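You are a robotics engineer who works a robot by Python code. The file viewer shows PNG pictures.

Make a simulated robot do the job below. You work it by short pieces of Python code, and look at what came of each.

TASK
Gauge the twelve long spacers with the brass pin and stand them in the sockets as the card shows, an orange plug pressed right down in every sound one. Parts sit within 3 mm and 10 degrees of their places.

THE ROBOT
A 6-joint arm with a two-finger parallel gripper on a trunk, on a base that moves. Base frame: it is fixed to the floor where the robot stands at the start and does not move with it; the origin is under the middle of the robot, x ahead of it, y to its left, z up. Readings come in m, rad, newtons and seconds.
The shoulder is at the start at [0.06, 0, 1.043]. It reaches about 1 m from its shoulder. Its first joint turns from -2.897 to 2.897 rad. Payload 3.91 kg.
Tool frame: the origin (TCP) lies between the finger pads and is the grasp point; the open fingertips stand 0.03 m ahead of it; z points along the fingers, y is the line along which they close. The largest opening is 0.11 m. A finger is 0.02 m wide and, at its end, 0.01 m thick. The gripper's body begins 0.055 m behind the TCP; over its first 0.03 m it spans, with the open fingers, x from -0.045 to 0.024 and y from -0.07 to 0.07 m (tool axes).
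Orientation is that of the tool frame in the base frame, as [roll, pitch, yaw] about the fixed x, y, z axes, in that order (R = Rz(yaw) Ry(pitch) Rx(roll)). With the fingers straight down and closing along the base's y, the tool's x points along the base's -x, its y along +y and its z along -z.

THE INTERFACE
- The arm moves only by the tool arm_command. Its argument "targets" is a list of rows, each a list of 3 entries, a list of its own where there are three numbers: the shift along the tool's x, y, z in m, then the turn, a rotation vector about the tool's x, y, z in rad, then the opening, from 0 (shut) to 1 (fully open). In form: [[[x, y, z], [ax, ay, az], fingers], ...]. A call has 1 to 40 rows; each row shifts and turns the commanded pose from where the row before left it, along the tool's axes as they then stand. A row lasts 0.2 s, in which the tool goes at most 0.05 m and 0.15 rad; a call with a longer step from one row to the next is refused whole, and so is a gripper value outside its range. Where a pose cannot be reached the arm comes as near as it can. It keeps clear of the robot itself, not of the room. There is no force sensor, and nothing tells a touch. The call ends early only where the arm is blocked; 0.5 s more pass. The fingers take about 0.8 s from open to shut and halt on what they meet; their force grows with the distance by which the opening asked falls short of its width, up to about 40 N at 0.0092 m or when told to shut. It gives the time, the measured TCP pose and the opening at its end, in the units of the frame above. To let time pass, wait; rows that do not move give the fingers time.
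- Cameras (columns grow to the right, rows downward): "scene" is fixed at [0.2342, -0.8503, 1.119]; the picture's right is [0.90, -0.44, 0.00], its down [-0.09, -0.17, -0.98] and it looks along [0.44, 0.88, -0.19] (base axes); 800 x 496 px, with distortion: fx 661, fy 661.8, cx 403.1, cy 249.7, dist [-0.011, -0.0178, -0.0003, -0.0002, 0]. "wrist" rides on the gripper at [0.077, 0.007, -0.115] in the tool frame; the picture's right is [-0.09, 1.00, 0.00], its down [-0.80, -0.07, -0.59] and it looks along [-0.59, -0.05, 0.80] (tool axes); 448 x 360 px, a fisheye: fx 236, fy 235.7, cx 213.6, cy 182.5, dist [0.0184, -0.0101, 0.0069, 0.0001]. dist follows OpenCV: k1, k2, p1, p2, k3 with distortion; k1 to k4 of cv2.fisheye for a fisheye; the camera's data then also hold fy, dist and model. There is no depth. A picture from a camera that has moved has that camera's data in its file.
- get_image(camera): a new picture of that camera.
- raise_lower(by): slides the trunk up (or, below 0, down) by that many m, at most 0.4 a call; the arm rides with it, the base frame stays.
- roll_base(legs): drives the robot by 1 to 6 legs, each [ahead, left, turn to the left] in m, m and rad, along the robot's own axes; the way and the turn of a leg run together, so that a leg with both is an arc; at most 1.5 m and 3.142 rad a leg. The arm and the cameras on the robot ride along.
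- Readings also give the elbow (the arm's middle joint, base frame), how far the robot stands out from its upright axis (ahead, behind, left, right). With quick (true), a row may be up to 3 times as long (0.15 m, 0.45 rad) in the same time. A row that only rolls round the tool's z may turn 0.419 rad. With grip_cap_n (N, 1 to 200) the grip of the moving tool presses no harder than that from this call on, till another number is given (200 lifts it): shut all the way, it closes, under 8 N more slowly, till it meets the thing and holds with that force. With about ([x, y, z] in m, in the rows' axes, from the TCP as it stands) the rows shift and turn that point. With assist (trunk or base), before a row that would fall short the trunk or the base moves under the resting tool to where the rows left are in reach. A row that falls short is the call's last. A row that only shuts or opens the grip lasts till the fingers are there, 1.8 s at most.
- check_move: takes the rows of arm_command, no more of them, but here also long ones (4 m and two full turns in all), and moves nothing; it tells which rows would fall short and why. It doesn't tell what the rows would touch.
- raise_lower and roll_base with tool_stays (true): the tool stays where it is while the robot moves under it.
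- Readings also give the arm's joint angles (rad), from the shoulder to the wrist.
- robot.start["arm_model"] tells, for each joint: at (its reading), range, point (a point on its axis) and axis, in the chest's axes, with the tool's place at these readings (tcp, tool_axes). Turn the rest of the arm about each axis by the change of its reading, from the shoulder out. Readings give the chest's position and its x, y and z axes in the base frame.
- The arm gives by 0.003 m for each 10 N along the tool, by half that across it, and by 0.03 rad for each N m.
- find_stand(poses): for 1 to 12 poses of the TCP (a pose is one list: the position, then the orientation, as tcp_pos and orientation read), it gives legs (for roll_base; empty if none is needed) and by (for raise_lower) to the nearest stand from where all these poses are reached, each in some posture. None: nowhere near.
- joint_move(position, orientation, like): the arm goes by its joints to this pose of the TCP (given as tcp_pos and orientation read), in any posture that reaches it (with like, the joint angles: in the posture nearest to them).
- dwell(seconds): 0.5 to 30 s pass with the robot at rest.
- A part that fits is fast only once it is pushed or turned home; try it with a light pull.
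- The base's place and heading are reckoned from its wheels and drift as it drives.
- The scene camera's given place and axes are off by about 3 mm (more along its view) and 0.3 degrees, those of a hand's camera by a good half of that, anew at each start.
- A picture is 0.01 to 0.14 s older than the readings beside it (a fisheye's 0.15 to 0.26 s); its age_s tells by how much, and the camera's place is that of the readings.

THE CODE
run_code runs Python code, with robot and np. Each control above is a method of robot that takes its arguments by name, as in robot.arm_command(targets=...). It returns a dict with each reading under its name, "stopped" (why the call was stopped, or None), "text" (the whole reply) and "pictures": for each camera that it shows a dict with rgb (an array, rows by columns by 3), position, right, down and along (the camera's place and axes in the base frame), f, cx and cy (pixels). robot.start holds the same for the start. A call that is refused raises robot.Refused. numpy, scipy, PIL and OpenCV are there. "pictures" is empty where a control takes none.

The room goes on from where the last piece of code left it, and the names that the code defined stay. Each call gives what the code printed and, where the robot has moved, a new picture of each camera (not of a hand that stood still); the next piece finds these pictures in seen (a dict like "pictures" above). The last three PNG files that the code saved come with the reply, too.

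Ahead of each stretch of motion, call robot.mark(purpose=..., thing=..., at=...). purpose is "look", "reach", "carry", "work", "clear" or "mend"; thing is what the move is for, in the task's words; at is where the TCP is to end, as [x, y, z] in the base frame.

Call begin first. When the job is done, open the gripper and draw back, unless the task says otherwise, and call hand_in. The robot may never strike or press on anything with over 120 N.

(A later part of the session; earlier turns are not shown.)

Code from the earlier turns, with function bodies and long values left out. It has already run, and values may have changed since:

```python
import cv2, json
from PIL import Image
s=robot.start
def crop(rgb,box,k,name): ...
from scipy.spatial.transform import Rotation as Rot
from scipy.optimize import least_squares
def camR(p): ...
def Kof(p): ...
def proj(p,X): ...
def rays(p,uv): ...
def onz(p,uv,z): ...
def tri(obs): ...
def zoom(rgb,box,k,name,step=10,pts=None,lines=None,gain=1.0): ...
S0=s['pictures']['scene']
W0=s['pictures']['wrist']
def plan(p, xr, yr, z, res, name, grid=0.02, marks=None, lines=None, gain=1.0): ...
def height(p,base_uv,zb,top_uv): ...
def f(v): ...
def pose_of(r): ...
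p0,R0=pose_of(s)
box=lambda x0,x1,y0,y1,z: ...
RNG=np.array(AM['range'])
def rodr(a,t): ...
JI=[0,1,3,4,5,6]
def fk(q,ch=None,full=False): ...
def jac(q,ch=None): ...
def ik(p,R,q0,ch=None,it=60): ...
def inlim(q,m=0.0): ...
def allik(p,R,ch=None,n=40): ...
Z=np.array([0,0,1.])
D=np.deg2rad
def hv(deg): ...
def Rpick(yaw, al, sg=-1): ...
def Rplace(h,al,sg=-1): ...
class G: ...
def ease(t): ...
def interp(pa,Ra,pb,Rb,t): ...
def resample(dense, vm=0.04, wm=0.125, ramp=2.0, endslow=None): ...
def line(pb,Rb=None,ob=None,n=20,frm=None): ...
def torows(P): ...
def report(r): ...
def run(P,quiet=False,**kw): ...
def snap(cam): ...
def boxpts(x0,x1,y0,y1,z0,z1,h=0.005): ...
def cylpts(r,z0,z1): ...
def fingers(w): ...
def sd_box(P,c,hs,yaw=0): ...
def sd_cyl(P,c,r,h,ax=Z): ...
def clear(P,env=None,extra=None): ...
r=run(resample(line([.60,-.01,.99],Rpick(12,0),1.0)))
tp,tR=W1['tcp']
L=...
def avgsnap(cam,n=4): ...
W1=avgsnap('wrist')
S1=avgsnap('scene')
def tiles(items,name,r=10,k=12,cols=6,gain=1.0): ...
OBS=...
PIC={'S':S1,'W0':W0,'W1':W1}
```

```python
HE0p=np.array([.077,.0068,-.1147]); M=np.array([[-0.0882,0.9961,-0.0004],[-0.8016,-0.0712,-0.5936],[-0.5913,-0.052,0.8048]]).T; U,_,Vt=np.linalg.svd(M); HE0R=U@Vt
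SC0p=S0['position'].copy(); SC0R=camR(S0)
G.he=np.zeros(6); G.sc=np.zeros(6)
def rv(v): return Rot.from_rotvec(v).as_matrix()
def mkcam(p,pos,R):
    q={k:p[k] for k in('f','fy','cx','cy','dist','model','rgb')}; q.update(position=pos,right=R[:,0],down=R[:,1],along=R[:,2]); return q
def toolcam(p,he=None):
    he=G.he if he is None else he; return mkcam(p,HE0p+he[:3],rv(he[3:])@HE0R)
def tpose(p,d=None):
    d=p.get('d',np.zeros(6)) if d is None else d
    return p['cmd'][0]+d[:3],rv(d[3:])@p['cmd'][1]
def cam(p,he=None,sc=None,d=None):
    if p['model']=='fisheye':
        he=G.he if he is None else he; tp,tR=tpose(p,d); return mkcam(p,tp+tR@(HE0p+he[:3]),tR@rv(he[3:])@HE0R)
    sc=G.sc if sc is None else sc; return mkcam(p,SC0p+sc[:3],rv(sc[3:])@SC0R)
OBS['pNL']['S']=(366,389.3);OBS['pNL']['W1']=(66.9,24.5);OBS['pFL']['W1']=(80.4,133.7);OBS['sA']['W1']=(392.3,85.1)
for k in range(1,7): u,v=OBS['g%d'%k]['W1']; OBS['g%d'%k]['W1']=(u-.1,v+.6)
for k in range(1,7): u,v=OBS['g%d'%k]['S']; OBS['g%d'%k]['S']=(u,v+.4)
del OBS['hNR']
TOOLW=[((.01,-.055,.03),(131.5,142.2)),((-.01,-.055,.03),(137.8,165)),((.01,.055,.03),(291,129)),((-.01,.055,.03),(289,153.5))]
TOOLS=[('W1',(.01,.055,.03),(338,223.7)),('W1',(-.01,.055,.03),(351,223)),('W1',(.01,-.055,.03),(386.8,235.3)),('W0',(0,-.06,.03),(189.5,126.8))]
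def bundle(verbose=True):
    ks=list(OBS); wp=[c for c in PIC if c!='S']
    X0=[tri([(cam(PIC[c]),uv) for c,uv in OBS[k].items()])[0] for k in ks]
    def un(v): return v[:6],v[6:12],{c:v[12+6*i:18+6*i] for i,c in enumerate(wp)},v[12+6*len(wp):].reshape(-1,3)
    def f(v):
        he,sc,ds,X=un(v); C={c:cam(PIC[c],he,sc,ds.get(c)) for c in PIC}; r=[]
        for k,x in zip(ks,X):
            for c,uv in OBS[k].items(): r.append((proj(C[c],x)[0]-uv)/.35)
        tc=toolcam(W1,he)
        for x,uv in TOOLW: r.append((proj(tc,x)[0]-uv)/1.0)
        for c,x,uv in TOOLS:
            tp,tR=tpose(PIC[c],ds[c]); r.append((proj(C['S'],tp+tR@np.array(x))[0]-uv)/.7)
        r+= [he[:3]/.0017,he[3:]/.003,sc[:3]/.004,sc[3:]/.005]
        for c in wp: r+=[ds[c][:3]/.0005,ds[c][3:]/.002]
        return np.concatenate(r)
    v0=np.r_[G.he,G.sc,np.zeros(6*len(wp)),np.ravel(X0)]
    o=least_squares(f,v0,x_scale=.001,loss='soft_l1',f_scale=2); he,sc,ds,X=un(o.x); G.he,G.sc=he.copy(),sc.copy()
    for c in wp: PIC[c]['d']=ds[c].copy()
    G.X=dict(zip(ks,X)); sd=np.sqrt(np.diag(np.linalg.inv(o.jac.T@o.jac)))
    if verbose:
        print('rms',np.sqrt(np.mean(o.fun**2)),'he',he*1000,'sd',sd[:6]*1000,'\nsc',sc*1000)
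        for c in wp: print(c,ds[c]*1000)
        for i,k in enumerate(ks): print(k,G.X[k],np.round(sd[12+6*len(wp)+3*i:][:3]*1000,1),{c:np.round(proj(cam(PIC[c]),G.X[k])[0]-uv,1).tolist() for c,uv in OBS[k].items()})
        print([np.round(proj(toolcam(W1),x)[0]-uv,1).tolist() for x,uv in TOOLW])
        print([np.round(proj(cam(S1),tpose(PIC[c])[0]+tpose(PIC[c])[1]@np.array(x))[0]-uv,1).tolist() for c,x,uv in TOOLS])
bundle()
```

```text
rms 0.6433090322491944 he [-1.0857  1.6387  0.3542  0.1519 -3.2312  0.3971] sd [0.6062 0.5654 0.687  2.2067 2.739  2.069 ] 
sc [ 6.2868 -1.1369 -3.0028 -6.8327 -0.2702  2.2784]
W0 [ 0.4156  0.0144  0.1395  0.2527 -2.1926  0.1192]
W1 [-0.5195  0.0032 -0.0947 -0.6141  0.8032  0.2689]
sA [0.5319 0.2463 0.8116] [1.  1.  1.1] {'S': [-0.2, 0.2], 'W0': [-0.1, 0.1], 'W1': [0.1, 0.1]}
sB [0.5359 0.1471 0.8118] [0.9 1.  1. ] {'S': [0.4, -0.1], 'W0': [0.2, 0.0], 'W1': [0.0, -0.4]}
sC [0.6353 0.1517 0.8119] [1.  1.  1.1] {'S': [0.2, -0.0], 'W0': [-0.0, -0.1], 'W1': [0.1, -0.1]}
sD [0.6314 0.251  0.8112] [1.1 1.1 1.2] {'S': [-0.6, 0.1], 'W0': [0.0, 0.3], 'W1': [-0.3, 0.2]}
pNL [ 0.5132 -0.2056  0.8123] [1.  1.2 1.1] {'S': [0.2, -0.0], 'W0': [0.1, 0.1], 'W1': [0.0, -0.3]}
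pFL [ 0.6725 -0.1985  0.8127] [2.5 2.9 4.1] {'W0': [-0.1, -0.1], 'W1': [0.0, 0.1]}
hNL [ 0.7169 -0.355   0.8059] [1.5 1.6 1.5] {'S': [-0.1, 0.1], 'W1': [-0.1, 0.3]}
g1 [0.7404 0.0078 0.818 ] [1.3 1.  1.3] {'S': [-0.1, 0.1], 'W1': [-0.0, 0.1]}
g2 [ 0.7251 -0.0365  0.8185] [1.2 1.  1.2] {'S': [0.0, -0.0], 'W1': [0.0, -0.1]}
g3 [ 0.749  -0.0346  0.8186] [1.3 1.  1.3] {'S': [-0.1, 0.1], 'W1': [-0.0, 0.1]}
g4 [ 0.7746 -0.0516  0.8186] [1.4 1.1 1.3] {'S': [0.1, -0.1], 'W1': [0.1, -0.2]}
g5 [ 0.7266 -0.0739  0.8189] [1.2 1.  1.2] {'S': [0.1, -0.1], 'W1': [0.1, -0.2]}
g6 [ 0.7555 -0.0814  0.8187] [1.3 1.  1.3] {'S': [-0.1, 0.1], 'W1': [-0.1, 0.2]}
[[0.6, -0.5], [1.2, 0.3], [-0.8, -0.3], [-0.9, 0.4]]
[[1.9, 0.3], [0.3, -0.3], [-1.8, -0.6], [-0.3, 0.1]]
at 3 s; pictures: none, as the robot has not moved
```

```python
from scipy.optimize import minimize
from scipy.ndimage import map_coordinates, gaussian_filter
DIM=dict(AF=.018,LH=.042,LS=.008,RS=.0065,RB=.0062)
def spR(yaw):  # columns: u (corner direction), v (flat normal), a (mouth->stud)
    a=hv(yaw); u=np.cross(Z,a); return np.stack([u,np.cross(a,u),a],1)
def sp_edges(m,R,cpos,dim=None,which='all'):
    # m mouth centre. returns visible edges as (A,B,kind)
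    d=dim or DIM; rc=d['AF']/np.sqrt(3); a=R[:,2]; c=(cpos-m)@R
    V=[np.array([rc*np.cos(k*np.pi/3),rc*np.sin(k*np.pi/3),0]) for k in range(6)]
    vis=[np.dot([np.cos((k+.5)*np.pi/3),np.sin((k+.5)*np.pi/3)],c[:2])>d['AF']/2 for k in range(6)]
    L=np.array([0,0,d['LH']]); E=[]
    for k in range(6):
        if vis[k] or vis[k-1]: E.append((V[k],V[k]+L,'sil' if vis[k]!=vis[k-1] else 'in'))
        if vis[k] or c[2]<0: E.append((V[k],V[(k+1)%6],'mouth_in' if (vis[k] and c[2]<0) else 'mouth'))
        if vis[k]: E.append((V[k]+L,V[(k+1)%6]+L,'sh'))
    ph=np.arctan2(c[1],c[0]); rr=np.hypot(c[0],c[1]); dl=np.arccos(min(1,d['RS']/max(rr,1e-9))); L2=d['LH']+d['LS']
    cp=lambda t,z,r=d['RS']:np.array([r*np.cos(t),r*np.sin(t),z])
    hid=max(0,(d['LH']-c[2])/rr)*0.006
    if hid<d['LS']*.8:
        for sg in(1,-1): E.append((cp(ph+sg*dl,d['LH']+hid),cp(ph+sg*dl,L2),'stud'))
    ts=np.linspace(-dl,dl,7)+(ph if c[2]<L2 else ph+np.pi)
    if hid<d['LS']*2:
        for t0,t1 in zip(ts[:-1],ts[1:]): E.append((cp(t0,L2),cp(t1,L2),'tip'))
    if c[2]<0:
        ts=np.linspace(0,2*np.pi,13)
        for t0,t1 in zip(ts[:-1],ts[1:]): E.append((cp(t0,0,d['RB']),cp(t1,0,d['RB']),'bore'))
    return [(m+R@A,m+R@B,k) for A,B,k in E]
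def elines(C,E): return [proj(C,np.linspace(A,B,5)) for A,B,_ in E]
def grads(p,sig=0.6):
    if p.get('gs')!=sig:
        f=np.sqrt(p['rgb'].astype(float)/255)*255
        p['gx']=np.stack([gaussian_filter(f[...,c],sig,order=(0,1)) for c in range(3)]);p['gy']=np.stack([gaussian_filter(f[...,c],sig,order=(1,0)) for c in range(3)]);p['gs']=sig
    return p['gx'],p['gy']
def escore(p,C,E,sig=0.8,h=0.002,pw=0.5,mask=None):
    gx,gy=grads(p,sig); A=[];T=[];Wt=[]
    for a,b,k in E:
        n=max(1,int(round(np.linalg.norm(b-a)/h))); t=(np.arange(n)+.5)/n; A.append(a+np.outer(t,b-a)); T.append(np.tile((b-a)/n,(n,1)))
    A=np.vstack(A);T=np.vstack(T); uv=proj(C,A); t=proj(C,A+T*.01)-uv; ln=np.linalg.norm(t,axis=1)+1e-12; nx,ny=-t[:,1]/ln,t[:,0]/ln
    g=np.sqrt(sum((map_coordinates(gx[c],[uv[:,1],uv[:,0]],order=1,mode='nearest')*nx+map_coordinates(gy[c],[uv[:,1],uv[:,0]],order=1,mode='nearest')*ny)**2 for c in range(3)))
    w=ln*100
    if mask is not None: w=w*map_coordinates(mask,[uv[:,1],uv[:,0]],order=1,mode='constant')
    return np.sum(g**pw*w),np.sum(w)
C1=cam(W1);CS=cam(S1)
px=lambda c,r:np.array([0.70-r*.0002,0.14-c*.0002,.822])
ends={1:((315,975),(568,945)),2:((870,945),(1115,955)),3:((1262,662),(1298,903)),4:((965,795),(1118,603)),5:((787,620),(738,868)),6:((543,733),(300,778)),7:((527,562),(278,518)),8:((884,503),(637,515)),9:((1249,462),(996,472)),10:((245,338),(500,345)),11:((803,380),(606,228)),12:((967,358),(1165,200))}
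ZA=0.813; SP={}
for k,(a,b) in ends.items():
    A,B=[onz(C1,proj(W1,px(*e)),ZA+.002)[0] for e in(a,b)]; v=B-A; yaw=np.rad2deg(np.arctan2(v[1],v[0])); c=(A+B)/2
    SP[k]=np.array([*(c-hv(yaw)*.025)[:2],yaw]); print(k,SP[k],np.linalg.norm(v))
def spE(v,C,za=None,dim=None): return sp_edges(np.array([v[0],v[1],za or ZA]),spR(v[2]),C['position'],dim)
zoom(W1['rgb'],(110,0,320,150),7,'a.png',lines=sum([elines(C1,spE(v,C1)) for v in SP.values()],[]))
zoom(S1['rgb'],(265,295,465,380),8,'b.png',lines=sum([elines(CS,spE(v,CS)) for v in SP.values()],[]))
```

```text
1 [  0.507    0.0818 -83.1096] 0.052007471579263366
2 [  0.5133  -0.0306 -92.2105] 0.050132592687914604
3 [   0.5715   -0.1106 -171.4455] 0.04985580144732186
4 [  0.5441  -0.0499 -38.431 ] 0.050266559377224865
5 [  0.5789  -0.0132 168.9662] 0.05170874197763757
6 [  0.5564   0.0367 100.6427] 0.05047372144802714
7 [ 0.5916  0.0406 80.1216] 0.051687230867934426
8 [ 0.6037 -0.0329 92.9432] 0.0505935850671463
9 [ 0.6123 -0.107  92.427 ] 0.0518587315306973
10 [  0.6371   0.0965 -91.4045] 0.052162139784544974
11 [ 0.6292 -0.0162 52.4615] 0.05095023501110416
12 [  0.6341  -0.0509 -51.2302] 0.05196601401368604
at 3 s; pictures: a.png, b.png
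```

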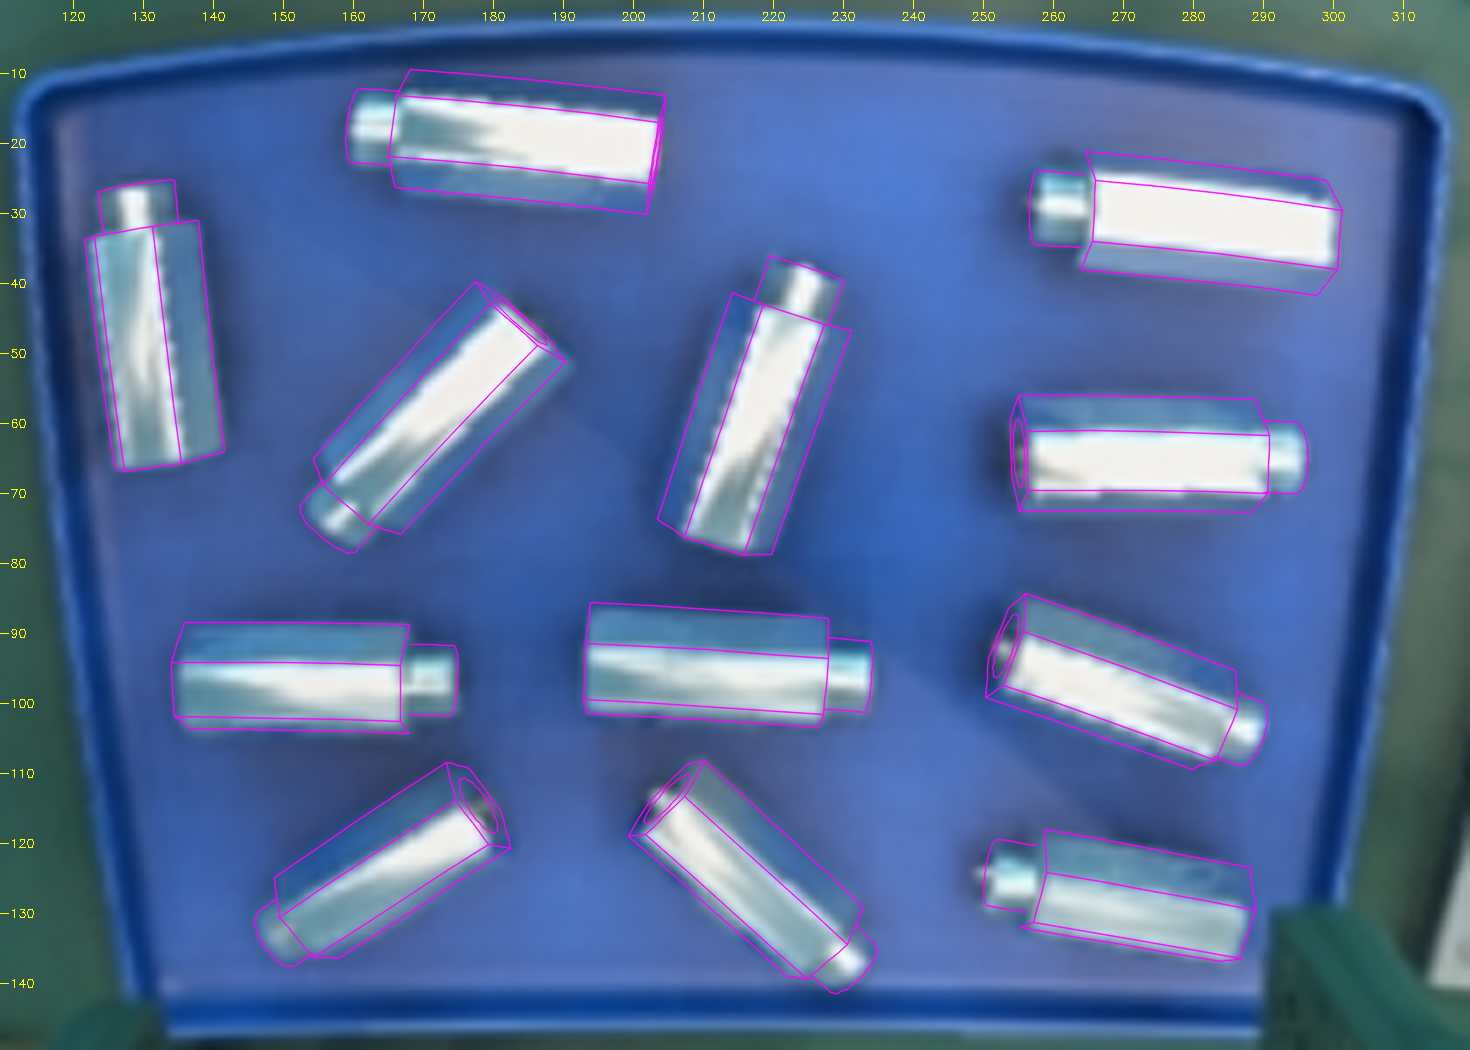

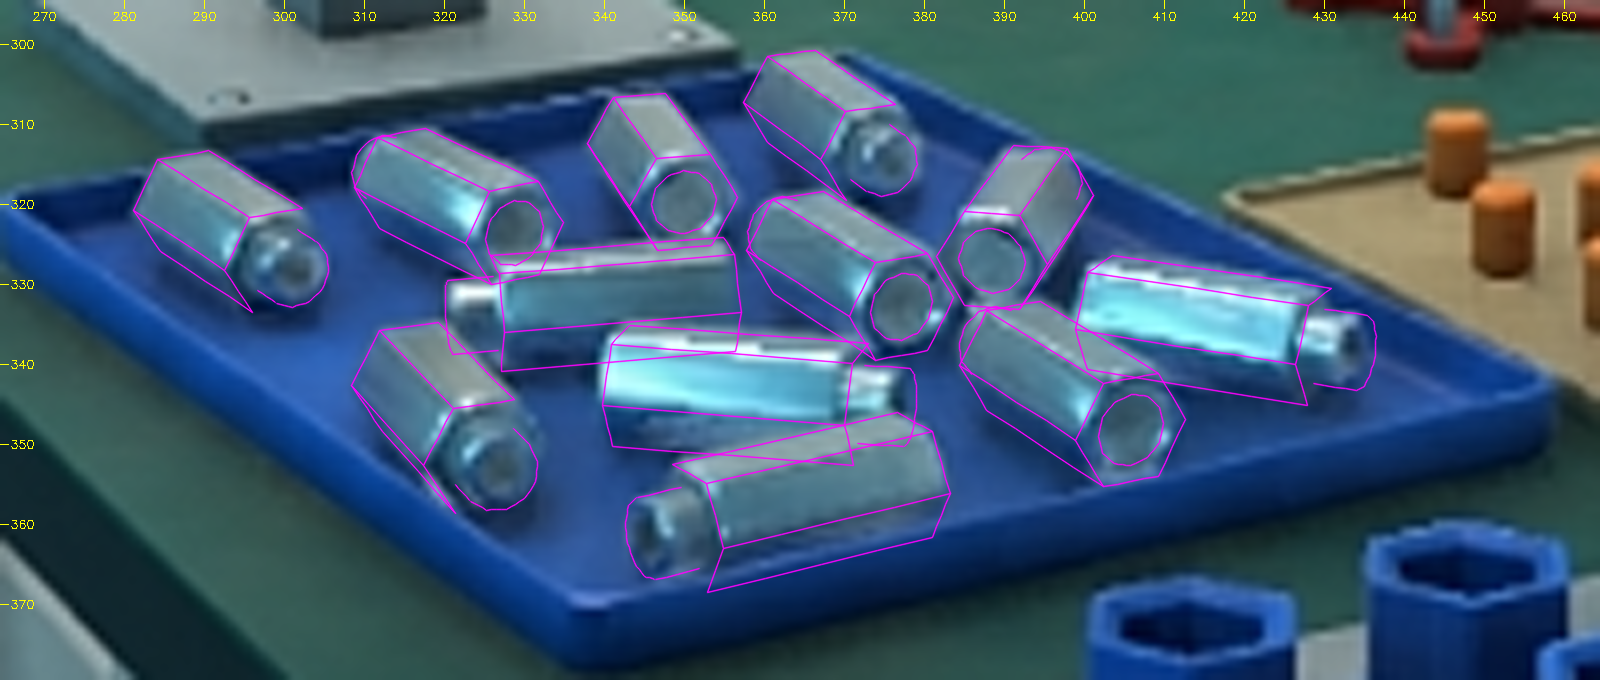

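```python
def spscore(v,pics,za=None,dim=None):
    t=0
    for p,C,w in pics:
        a,b=escore(p,C,spE(v,C,za,dim)); t+=w*a/b
    return t
def refit(k,pics,za=None,dim=None):
    v0=SP[k]; sc=np.array([.001,.001,1.5])
    o=minimize(lambda u:-spscore(v0+u*sc,pics,za,dim),np.zeros(3),method='Nelder-Mead',options=dict(initial_simplex=np.vstack([np.zeros(3),np.eye(3)*.6]),xatol=.03,fatol=1e-4))
    return v0+o.x*sc
pics=[(W1,C1,1.5),(S1,CS,1)]
for it in range(2):
    for k in SP: SP[k]=refit(k,pics)
    def f(u):
        d=dict(DIM,AF=DIM['AF']+u[1]*.001,LH=DIM['LH']+u[2]*.001,LS=DIM['LS']+u[3]*.001,RS=DIM['RS']+u[4]*.001,RB=DIM['RB']+u[5]*.001); return -sum(spscore(v,pics,ZA+u[0]*.001,d) for v in SP.values()),d
    o=minimize(lambda u:f(u)[0],np.zeros(6),method='Nelder-Mead',options=dict(initial_simplex=np.vstack([np.zeros(6),np.eye(6)*.4]),xatol=.05,fatol=1e-3))
    DIM=f(o.x)[1]; ZA+=o.x[0]*.001; print(ZA,DIM)
for k in SP: print(k,SP[k])
# sockets
def sock_centres(g):
    Rz=rodr(Z,D(g[3])); return {(c,r):np.array(g[:3])+Rz@np.array([r*g[4],-(c*g[4] if c<3 else 2*g[4]+g[5]),0]) for c in range(4) for r in range(3)}
def hexring(c,yaw,af):
    V=[c+hv(yaw+60*k)*af/np.sqrt(3) for k in range(7)]; return [(V[k],V[k+1],'h') for k in range(6)]
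def sockE(g,keys=None):
    return sum([hexring(c,g[3],g[6])+hexring(c,g[3],g[7]) for k,c in sock_centres(g).items() if keys is None or k in keys],[])
c0=onz(CS,(413.5,372.5),.832)[0]; c1=onz(CS,(498,429.5),.832)[0]; c2=onz(CS,(572,408.5),.832)[0];print(c0,c1,c2)
SG=np.array([*c0,2.3,.047,.066,.028,.02])
sc_=np.array([.001,.001,.001,.5,.0003,.0005,.001,.001])
def f(u):
    g=SG+u*sc_; a,b=escore(S1,CS,sockE(g)); a2,b2=escore(W1,C1,sockE(g,[(c,r) for c in range(2) for r in range(3)])); return -a/b-a2/b2
for it in range(3):
    o=minimize(f,np.zeros(8),method='Nelder-Mead',options=dict(initial_simplex=np.vstack([np.zeros(8),np.eye(8)*.8]),xatol=.03,fatol=1e-4)); SG=SG+o.x*sc_; print(SG,o.fun)
zoom(S1['rgb'],(390,345,600,465),7,'a.png',lines=elines(CS,sockE(SG)))
zoom(W1['rgb'],(0,40,90,145),10,'b.png',lines=elines(C1,sockE(SG)),gain=1.4)
```

```text
0.8130119764456638 {'AF': np.float64(0.01799346939109825), 'LH': np.float64(0.04175187605744687), 'LS': np.float64(0.007400927783996667), 'RS': np.float64(0.005816472403704126), 'RB': np.float64(0.008343054741481868)}
0.8130200206212067 {'AF': np.float64(0.018009672708443256), 'LH': np.float64(0.04145996787271317), 'LS': np.float64(0.0074960886415702845), 'RS': np.float64(0.005724749953584135), 'RB': np.float64(0.008437195435359314)}
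1 [  0.5063   0.081  -82.5481]
2 [  0.5129  -0.0305 -90.7206]
3 [   0.5711   -0.1102 -171.0357]
4 [  0.5447  -0.0479 -40.7092]
5 [  0.5788  -0.0134 169.0935]
6 [  0.557    0.0375 101.6026]
7 [ 0.5922  0.0411 81.2756]
8 [ 0.6049 -0.0322 94.3171]
9 [ 0.6129 -0.106  93.5   ]
10 [  0.637    0.0953 -89.4987]
11 [ 0.6291 -0.0163 53.4396]
12 [  0.6349  -0.049  -54.6158]
[ 0.5616 -0.228   0.832 ] [ 0.569  -0.3847  0.832 ] [ 0.6603 -0.3796  0.832 ]
[ 0.5581 -0.2284  0.834   3.4959  0.046   0.0664  0.0238  0.0239] -10.846781838207804
[ 0.5581 -0.2284  0.8341  3.4852  0.046   0.0665  0.0238  0.0238] -10.848698017330594
[ 0.5581 -0.2284  0.8341  3.4852  0.046   0.0665  0.0238  0.0238] -10.848698017330594
at 3 s; pictures: a.png, b.png
```

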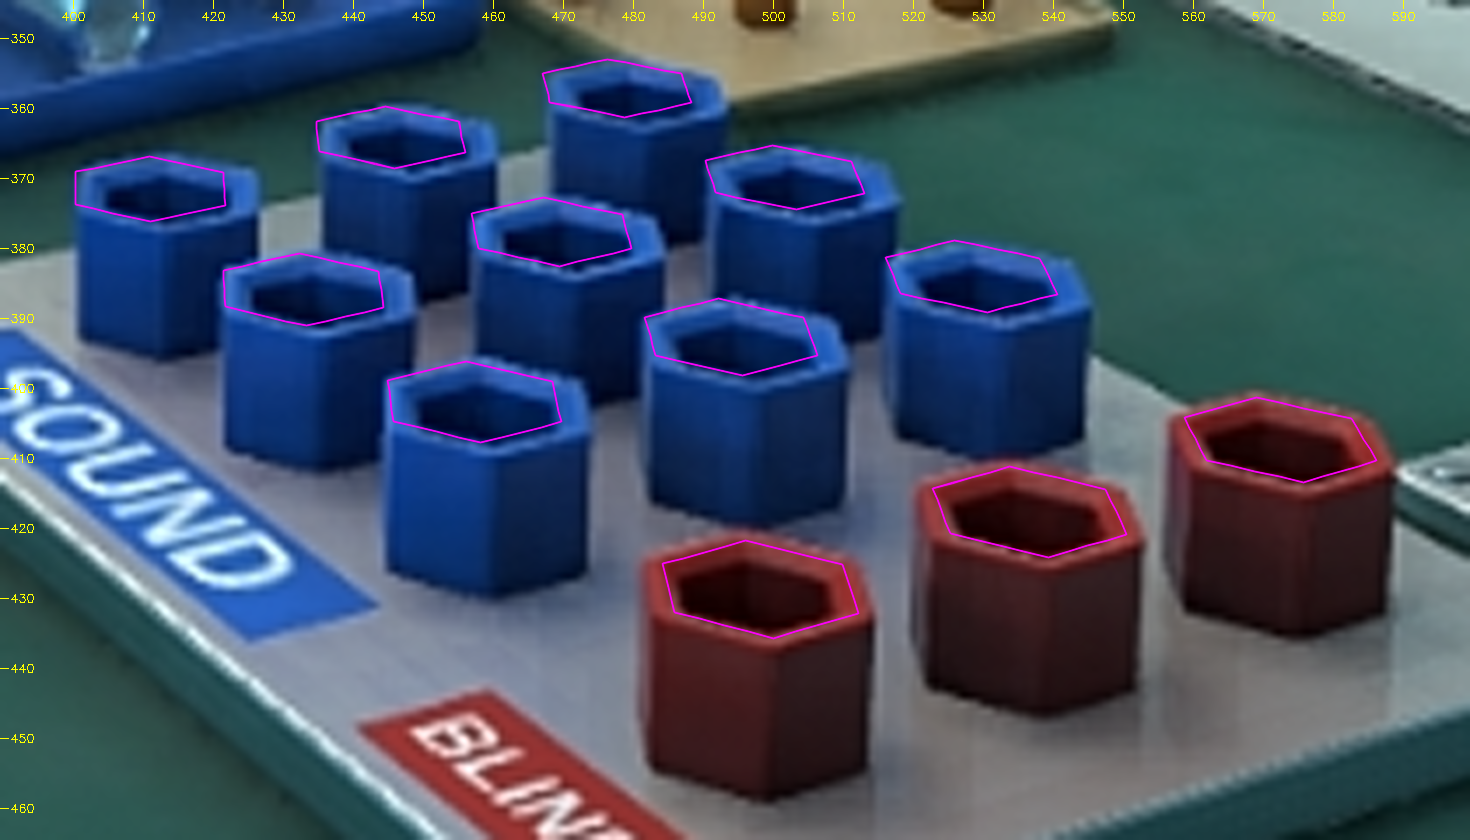

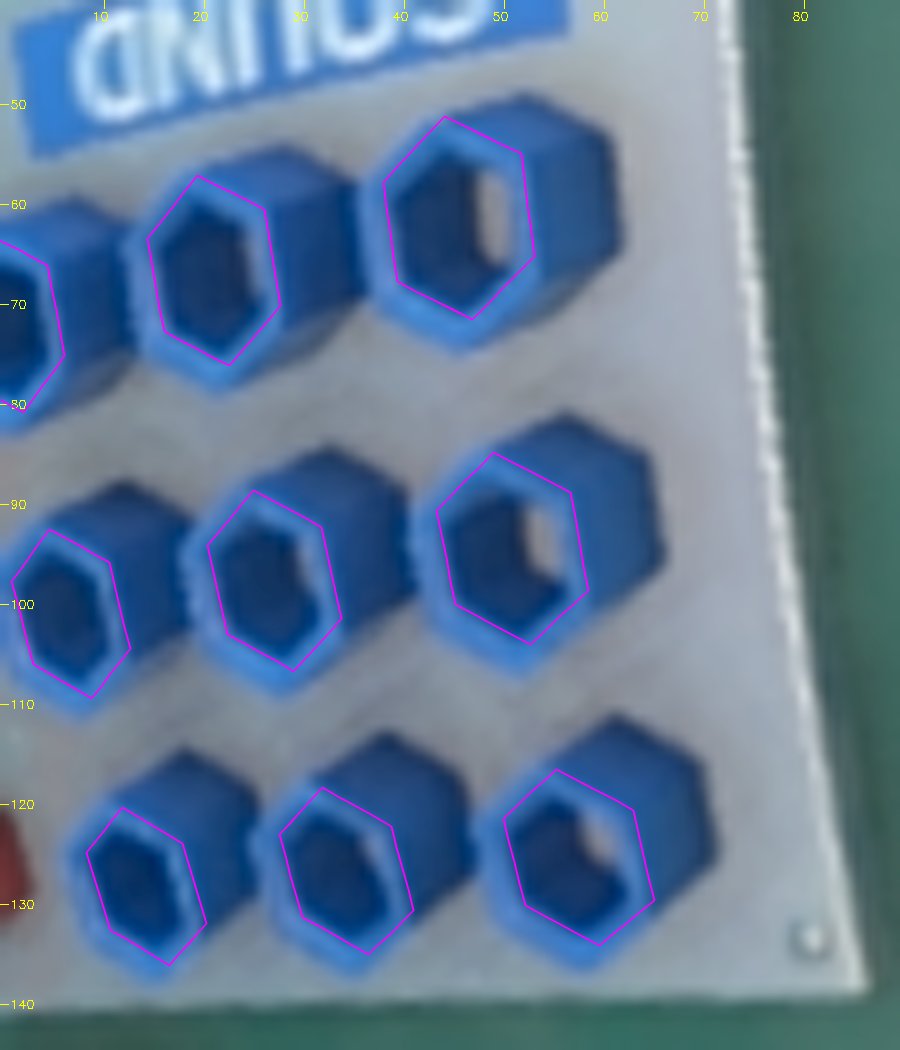

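```python
DIM.update(AF=.018,LH=.042,LS=.008,RS=.006,RB=.0062)
def rect(c,yaw,hx,hy,z):
    Rz=rodr(Z,D(yaw)); V=[np.array([c[0],c[1],z])+Rz@np.array([a*hx,b*hy,0]) for a,b in((1,1),(1,-1),(-1,-1),(-1,1),(1,1))]; return [(V[i],V[i+1],'r') for i in range(4)]
for a,b in (((265.5,319.5),(315,13)),((338,369.5),(113,12.5))): print(tri([(CS,a),(C1,b)]))
print(onz(CS,[(265.5,319.5),(338,369.5),(457.5,342),(371,302)],.8135))
outl=[[q for A,B,_ in [e] for q in (A,B)] for v in SP.values() for e in sp_edges(np.array([v[0],v[1],ZA]),spR(v[2]),np.array([v[0],v[1],50]))]
plan(C1,(0.46,0.70),(-0.16,0.14),0.8135,0.0002,'a.png',grid=0.02,lines=outl)
plan(CS,(0.46,0.70),(-0.16,0.14),0.8135,0.0002,'b.png',grid=0.02,lines=outl)
```

```text
(array([0.4764, 0.097 , 0.8133]), [0.000795900779050207, 0.0007959007790502234])
(array([ 0.5042, -0.1393,  0.8136]), [0.00015170670073464364, 0.00015170670073456118])
[[ 0.4768  0.0953  0.8135]
 [ 0.5044 -0.1392  0.8135]
 [ 0.6859 -0.1167  0.8135]
 [ 0.658   0.114   0.8135]]
at 3 s; pictures: a.png, b.png
```

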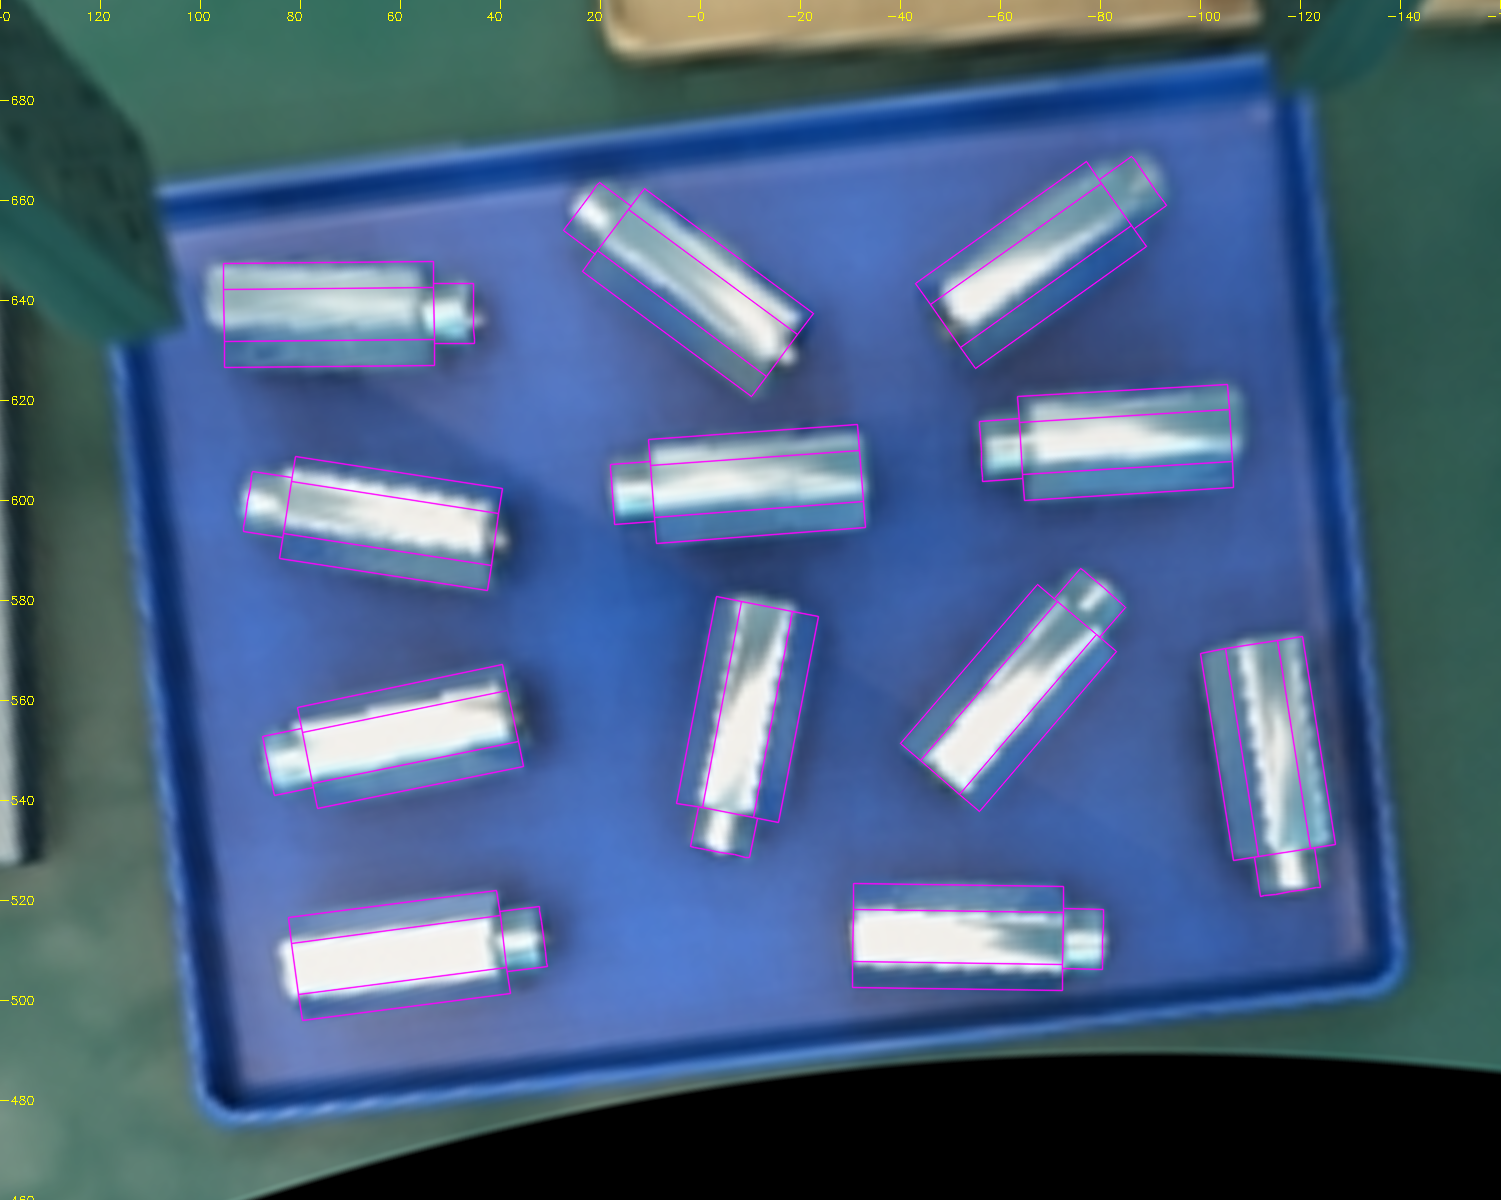

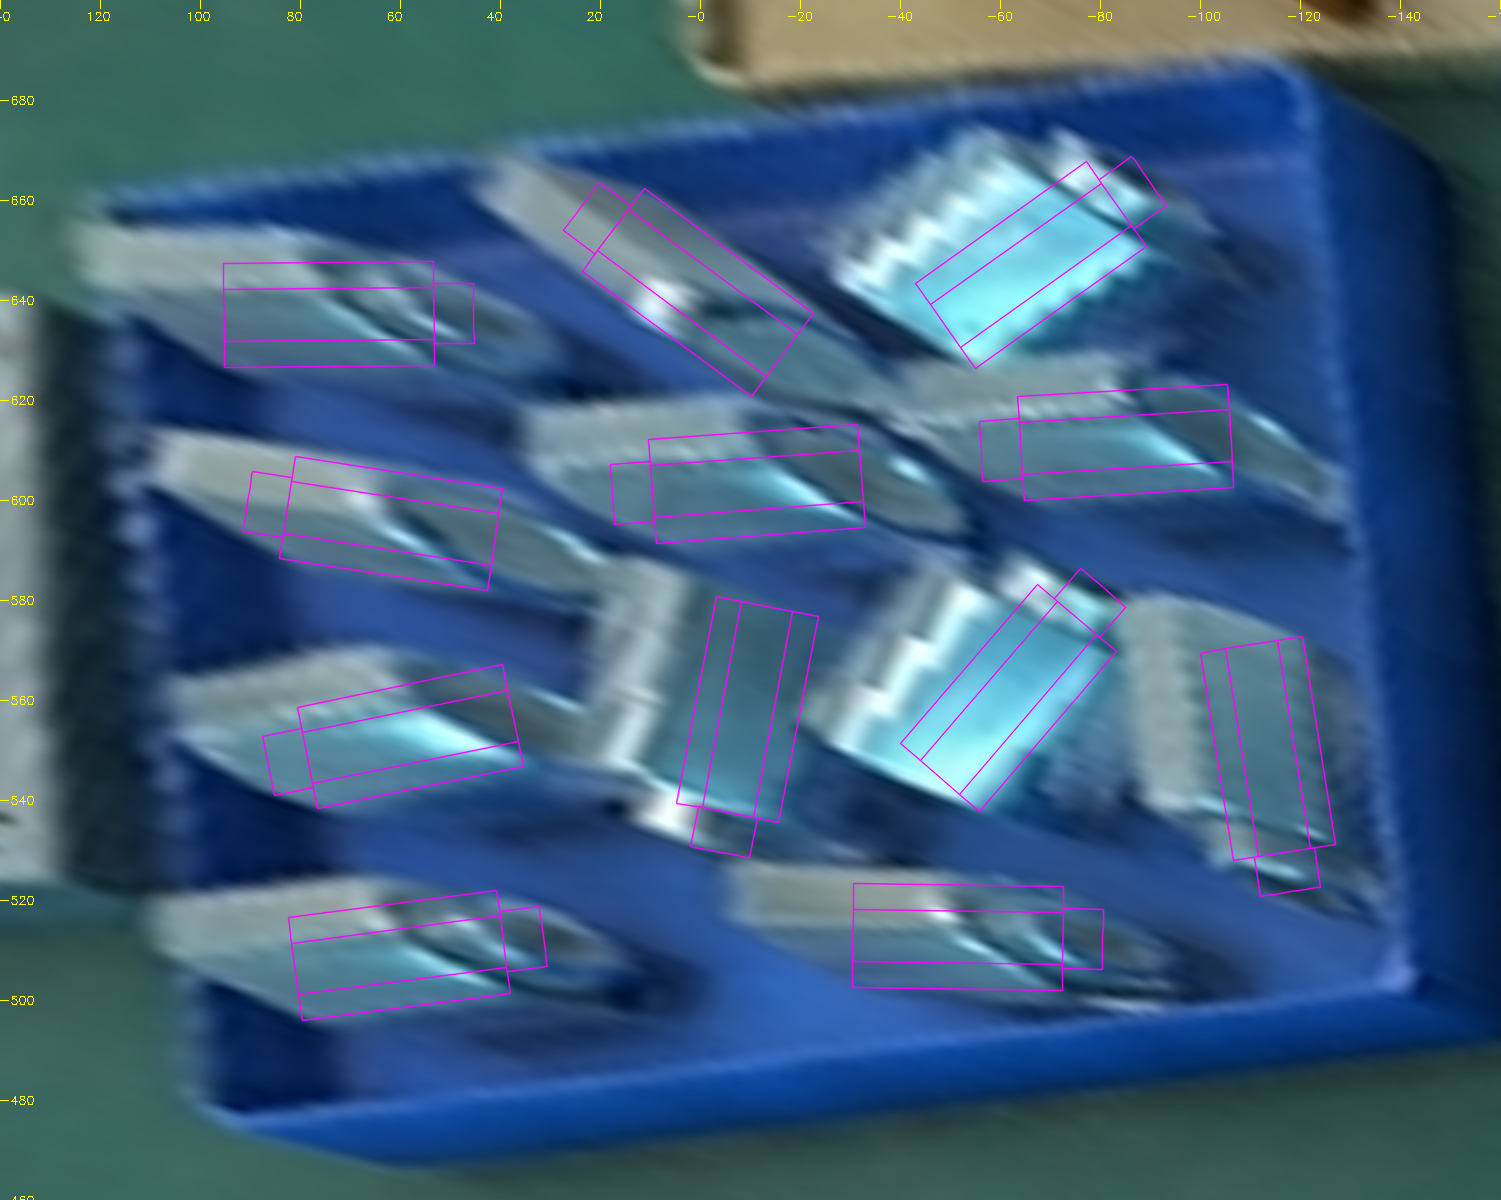

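```python
from scipy.interpolate import PchipInterpolator, BSpline
SG=np.array([.5605,-.2295,.8335,3.0,.046,.0655,.028,.019])
ZF=.804
GP=np.array([0,0,.02])
def P5(v):  # grasp point xyz, yaw, pitch, opening(m)
    R=Rpick(v[3],v[4]); return (np.array(v[:3])-R@GP,R,v[5]/.11)
def cur5(yaw_hint=None):
    R=G.cR; y=R[:,1]; yaw=np.rad2deg(np.arctan2(y[1],y[0]))-90; h=G.yaw if yaw_hint is None else yaw_hint; yaw=h+(yaw-h+180)%360-180
    return np.array([*(G.cp+R@GP),yaw,np.rad2deg(np.arctan2(R[:,2]@hv(yaw),-R[2,2])),G.open*.11])
G.yaw=12
def bez(ctrl,n=80):
    c=np.array(ctrl,float); k=min(3,len(c)-1); t=np.r_[np.zeros(k),np.linspace(0,1,len(c)-k+1),np.ones(k)]
    return BSpline(t,c,k)(np.linspace(0,1,n))
def path(ctrl,**kw): return resample([P5(v) for v in bez(ctrl)],**kw)
def grasp5(v,al=30,s_=.006,hc=.0025,op=.030):
    a=hv(v[2]); corner=np.array([v[0],v[1],ZF+hc])+a*s_; tipc=corner+.01*(a*np.cos(D(al))+Z*np.sin(D(al))); R=Rpick(v[2],al)
    return np.array([*(tipc-R[:,2]*.01),v[2],al,op])
TR=dict(c=np.array([.5815,-.0115]),yaw=6.5,hx=.0905,hy=.1175)
def sd_rim(P):
    c=np.array([*TR['c'],.808]); q=np.abs((P-c)@rodr(Z,D(TR['yaw'])))-[TR['hx'],TR['hy'],0]; d2=np.abs(np.maximum(q[:,0],q[:,1]))-.0013; dz=P[:,2]-.8135
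    return np.hypot(np.maximum(d2,0),np.maximum(dz,0))+np.minimum(np.maximum(d2,dz),0)
def env(lying=(),standing=()):
    E={'table':lambda P:sd_box(P,[.73,.05,.753],[.29,.56,.05],3),'rim':sd_rim,
     'post':lambda P:sd_cyl(P,np.array([.5836,.199,.905]),.012,.108),
     'pin':lambda P:sd_cyl(P,np.array([.738,-.378,.858]),.012,.057),
     'card':lambda P:sd_box((P-[.877,-.124,.89])@rodr(Z,D(2.5))@rodr(np.array([0,1.,0]),D(30)),[0,0,0],[.004,.186,.101]),
     'plugs':lambda P:sd_box(P,[.745,-.08,.811],[.04,.095,.008],3)}
    SC=sock_centres(SG)
    E['sockets']=lambda P:np.min([sd_cyl(P,c-Z*.011,.016,.011) for c in SC.values()],0)
    for k in lying: E['sp%d'%k]=lambda P,v=SP[k]:np.minimum(sd_cyl(P,np.array([v[0],v[1],ZA])+hv(v[2])*.021,.0104,.021,hv(v[2])),sd_cyl(P,np.array([v[0],v[1],ZA])+hv(v[2])*.046,.006,.004,hv(v[2])))
    if len(standing): E['standing']=lambda P:np.min([sd_cyl(P,np.array([*SC[k][:2],.837]),.0104,.025) for k in standing],0)
    return E
def armcheck(P,q=None,E=None):
    q=np.array(G.last['joint angles']) if q is None else q; Q=[q]; md={}
    for i,(p,R,o) in enumerate(P):
        q,ok=ik(p,R,q); Q.append(q)
        if not ok: return 'IK fail %d'%i,q
        if E:
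            _,_,pts,axs=fk(q,full=True); w=pts[4]; e=pts[3]; ax=axs[3]; w5=e+ax*((w-e)@ax)
            S=np.vstack([np.linspace(e,w5,12),np.linspace(w5,p-R[:,2]*.205,4)])
            for k,f in E.items(): md[k]=min(md.get(k,9),f(S).min()-.05)
    Q=np.array(Q)[:,JI]
    return dict(n=len(P),maxstep=np.round(np.abs(np.diff(Q,axis=0)).max(0),2).tolist(),lim=round(float(min((Q-RNG[JI,0]).min(),(RNG[JI,1]-Q).min())),2),j6min=round(float(Q[:,4].min()),2),arm={k:round(v*1000) for k,v in md.items() if v<.04}),q
qn=np.array(G.last['joint angles'])
for k in SP:
  for al in ((30,20,12) if k in (1,10,5,4) else (30,)):
    g=grasp5(SP[k],al); E=env([j for j in SP if j!=k]); c=clear([P5(g),P5(g+[0,0,.02,0,0,0])],E)
    Pp=path([cur5(),g+[0,0,.06,0,0,0]])
    print(k,al,{a:b[0] for a,b in c.items() if b[0]<12 and a!='table/fing'},armcheck(Pp+[P5(g)],E=E))
```

```text
1 30 {'rim/fing': np.float64(0.0), 'sp6/fing': np.float64(6.2)} ({'n': 17, 'maxstep': [0.04, 0.13, 0.06, 0.11, 0.11, 0.24], 'lim': 0.47, 'j6min': 0.63, 'arm': {'post': 30}}, array([-0.5072,  0.9288,  0.    ,  1.7492, -0.7002,  0.8072,  2.5276]))
1 20 {'rim/fing': np.float64(0.0), 'sp6/fing': np.float64(6.2)} ({'n': 17, 'maxstep': [0.03, 0.13, 0.05, 0.08, 0.13, 0.2], 'lim': 0.66, 'j6min': 0.69, 'arm': {}}, array([-0.4434,  0.8834,  0.    ,  1.758 , -0.5402,  0.6867,  2.3373]))
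1 12 {'rim/fing': np.float64(0.0), 'sp6/fing': np.float64(6.2)} ({'n': 17, 'maxstep': [0.02, 0.13, 0.04, 0.06, 0.14, 0.17], 'lim': 0.88, 'j6min': 0.62, 'arm': {}}, array([-0.3878,  0.8584,  0.    ,  1.7472, -0.3542,  0.6209,  2.1262]))
2 30 {'rim/fing': np.float64(-1.2), 'sp4/fing': np.float64(1.3)} ({'n': 18, 'maxstep': [0.02, 0.13, 0.05, 0.1, 0.11, 0.22], 'lim': 0.49, 'j6min': 0.61, 'arm': {}}, array([-0.2601,  0.9186,  0.    ,  1.7915, -0.7827,  0.753 ,  2.5112]))
3 30 {'rim/fing': np.float64(-1.3), 'sp4/fing': np.float64(3.9)} ({'n': 29, 'maxstep': [0.02, 0.1, 0.04, 0.04, 0.1, 0.16], 'lim': 0.02, 'j6min': 0.83, 'arm': {}}, array([ 0.0464,  1.1184,  0.    ,  1.1355, -0.1031,  1.4037,  2.983 ]))
4 30 {'sp2/fing': np.float64(5.7), 'sp5/fing': np.float64(8.6)} ({'n': 12, 'maxstep': [0.07, 0.15, 0.09, 0.44, 0.12, 0.5], 'lim': 0.4, 'j6min': 0.31, 'arm': {}}, array([ 0.0087,  0.8717,  0.    ,  1.9889, -1.9433,  0.355 ,  2.5972]))
4 20 {'sp2/fing': np.float64(7.6), 'sp5/fing': np.float64(9.8)} ({'n': 11, 'maxstep': [0.05, 0.14, 0.06, 0.41, 0.14, 0.39], 'lim': 0.75, 'j6min': 0.27, 'arm': {}}, array([-0.0585,  0.859 ,  0.    ,  1.899 , -1.0916,  0.2725,  1.8138]))
4 12 {'sp2/fing': np.float64(8.8), 'sp5/fing': np.float64(10.5)} ({'n': 11, 'maxstep': [0.01, 0.13, 0.05, 0.09, 0.15, 0.17], 'lim': 0.91, 'j6min': 0.42, 'arm': {}}, array([-0.0768,  0.8624,  0.    ,  1.7389, -0.3741,  0.4178,  1.1207]))
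5 30 {'sp4/fing': np.float64(6.5), 'sp8/fing': np.float64(7.6)} ({'n': 26, 'maxstep': [0.02, 0.1, 0.03, 0.04, 0.1, 0.15], 'lim': 0.06, 'j6min': 0.94, 'arm': {}}, array([-0.0528,  1.1151,  0.    ,  1.0984,  0.121 ,  1.4402, -2.9454]))
5 20 {'sp4/fing': np.float64(6.4), 'sp8/fing': np.float64(10.5)} ({'n': 26, 'maxstep': [0.01, 0.1, 0.02, 0.03, 0.11, 0.14], 'lim': 0.07, 'j6min': 0.96, 'arm': {}}, array([-0.0689,  1.0296,  0.    ,  1.2488,  0.0933,  1.2034, -2.9307]))
5 12 {'sp4/fing': np.float64(6.4)} ({'n': 25, 'maxstep': [0.01, 0.1, 0.01, 0.02, 0.11, 0.14], 'lim': 0.09, 'j6min': 0.98, 'arm': {}}, array([-0.084 ,  0.9701,  0.    ,  1.3671,  0.0657,  1.0076, -2.9078]))
6 30 {'sp7/fing': np.float64(1.0), 'sp1/fing': np.float64(7.8)} ({'n': 17, 'maxstep': [0.02, 0.11, 0.04, 0.07, 0.09, 0.17], 'lim': 0.82, 'j6min': 0.81, 'arm': {}}, array([ 0.0175,  0.9616,  0.    ,  1.3875,  0.6122,  1.0118, -2.1799]))
7 30 {'sp6/fing': np.float64(2.0), 'sp10/fing': np.float64(6.8)} ({'n': 14, 'maxstep': [0.02, 0.11, 0.04, 0.09, 0.08, 0.19], 'lim': 0.91, 'j6min': 0.77, 'arm': {}}, array([ 0.0196,  0.9576,  0.    ,  1.3801,  0.7078,  0.865 , -1.9247]))
8 30 {'sp11/fing': np.float64(-5.1), 'sp5/fing': np.float64(-1.0)} ({'n': 16, 'maxstep': [0.03, 0.1, 0.04, 0.07, 0.09, 0.18], 'lim': 0.83, 'j6min': 0.84, 'arm': {}}, array([ 0.1418,  1.0247,  0.    ,  1.2298,  0.5826,  1.0888, -2.1166]))
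9 30 {'sp4/fing': np.float64(5.5), 'sp12/fing': np.float64(7.4)} ({'n': 16, 'maxstep': [0.04, 0.1, 0.05, 0.07, 0.08, 0.19], 'lim': 0.74, 'j6min': 0.87, 'arm': {}}, array([ 0.2617,  1.0666,  0.    ,  1.1338,  0.5378,  1.179 , -2.1631]))
10 30 {'rim/fing': np.float64(-1.2), 'post/body': np.float64(1.3), 'sp7/fing': np.float64(3.3)} ({'n': 18, 'maxstep': [0.03, 0.1, 0.06, 0.08, 0.09, 0.2], 'lim': 0.69, 'j6min': 0.76, 'arm': {'post': -28}}, array([-0.424 ,  1.1089,  0.    ,  1.2408, -0.5435,  1.0883,  2.3152]))
10 20 {'rim/fing': np.float64(-1.3), 'sp7/fing': np.float64(3.3)} ({'n': 18, 'maxstep': [0.02, 0.1, 0.04, 0.05, 0.1, 0.17], 'lim': 0.82, 'j6min': 0.84, 'arm': {'post': -43}}, array([-0.373 ,  1.0626,  0.    ,  1.2649, -0.3954,  0.9815,  2.1844]))
10 12 {'rim/fing': np.float64(-1.3), 'sp7/fing': np.float64(3.3)} ({'n': 18, 'maxstep': [0.02, 0.1, 0.03, 0.03, 0.11, 0.15], 'lim': 0.91, 'j6min': 0.91, 'arm': {'post': -30}}, array([-0.3272,  1.0354,  0.    ,  1.2729, -0.2525,  0.9162,  2.0518]))
11 30 {'sp8/fing': np.float64(-3.0), 'rim/fing': np.float64(8.8), 'sp12/fing': np.float64(11.8)} ({'n': 11, 'maxstep': [0.04, 0.11, 0.03, 0.13, 0.1, 0.22], 'lim': 0.91, 'j6min': 0.67, 'arm': {}}, array([ 0.0995,  0.9526,  0.    ,  1.3831,  0.7634,  0.6683, -1.6113]))
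12 30 {'sp9/fing': np.float64(-3.4), 'rim/fing': np.float64(7.8)} ({'n': 14, 'maxstep': [0.02, 0.12, 0.04, 0.19, 0.08, 0.25], 'lim': 0.91, 'j6min': 0.52, 'arm': {}}, array([-0.127 ,  0.9825,  0.    ,  1.6373, -1.0951,  0.5202,  2.053 ]))
at 3 s; pictures: none, as the robot has not moved
```

```python
def go(ctrl,E=None,held=None,quiet=False,cap=None,dry=False,minclear=None,**kw):
    P=path([cur5()]+[np.array(c,float) for c in ctrl],**kw)
    if E is not None:
        c=clear(P,E,held); a=armcheck(P,E=E)[0]
        if dry or not quiet: print('clear',{k:(float(v[0]),v[1]) for k,v in c.items() if v[0]<10},a)
        if minclear is not None and not dry:
            assert not isinstance(a,str) and min([v[0] for v in c.values()]+list(a['arm'].values())+[99])>minclear,(c,a)
    if dry: return P
    r=run(P,quiet,**({} if cap is None else dict(grip_cap_n=cap))); G.yaw=ctrl[-1][3]; return r
up=lambda h:np.array([0,0,h,0,0,0.])
LY=list(SP); ST={}
g=grasp5(SP[9],op=.030); E=env(LY)
robot.mark(purpose='reach',thing='long spacer',at=P5(g)[0].tolist())
go([g+up(.08),g+up(.035)],E,minclear=3)
W2=avgsnap('wrist');S2=avgsnap('scene');C2=cam(W2)
zoom(W2['rgb'],(60,40,380,230),5,'a.png',lines=sum([elines(C2,spE(v,C2)) for v in SP.values()],[]))
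```

```text
clear {} {'n': 15, 'maxstep': [0.04, 0.05, 0.05, 0.07, 0.07, 0.19], 'lim': 0.78, 'j6min': 0.88, 'arm': {}}
t 7.3 tcp [ 0.6108 -0.1089  0.8727] err mm [-2.1 -2.5  0.2] rot err deg [-0.09  0.02 -0.4 ] w 0.03 q [ 0.26  1.    1.15  0.53  1.22 -2.13] chest z 1.0436
at 7 s; pictures: scene, wrist, a.png
```

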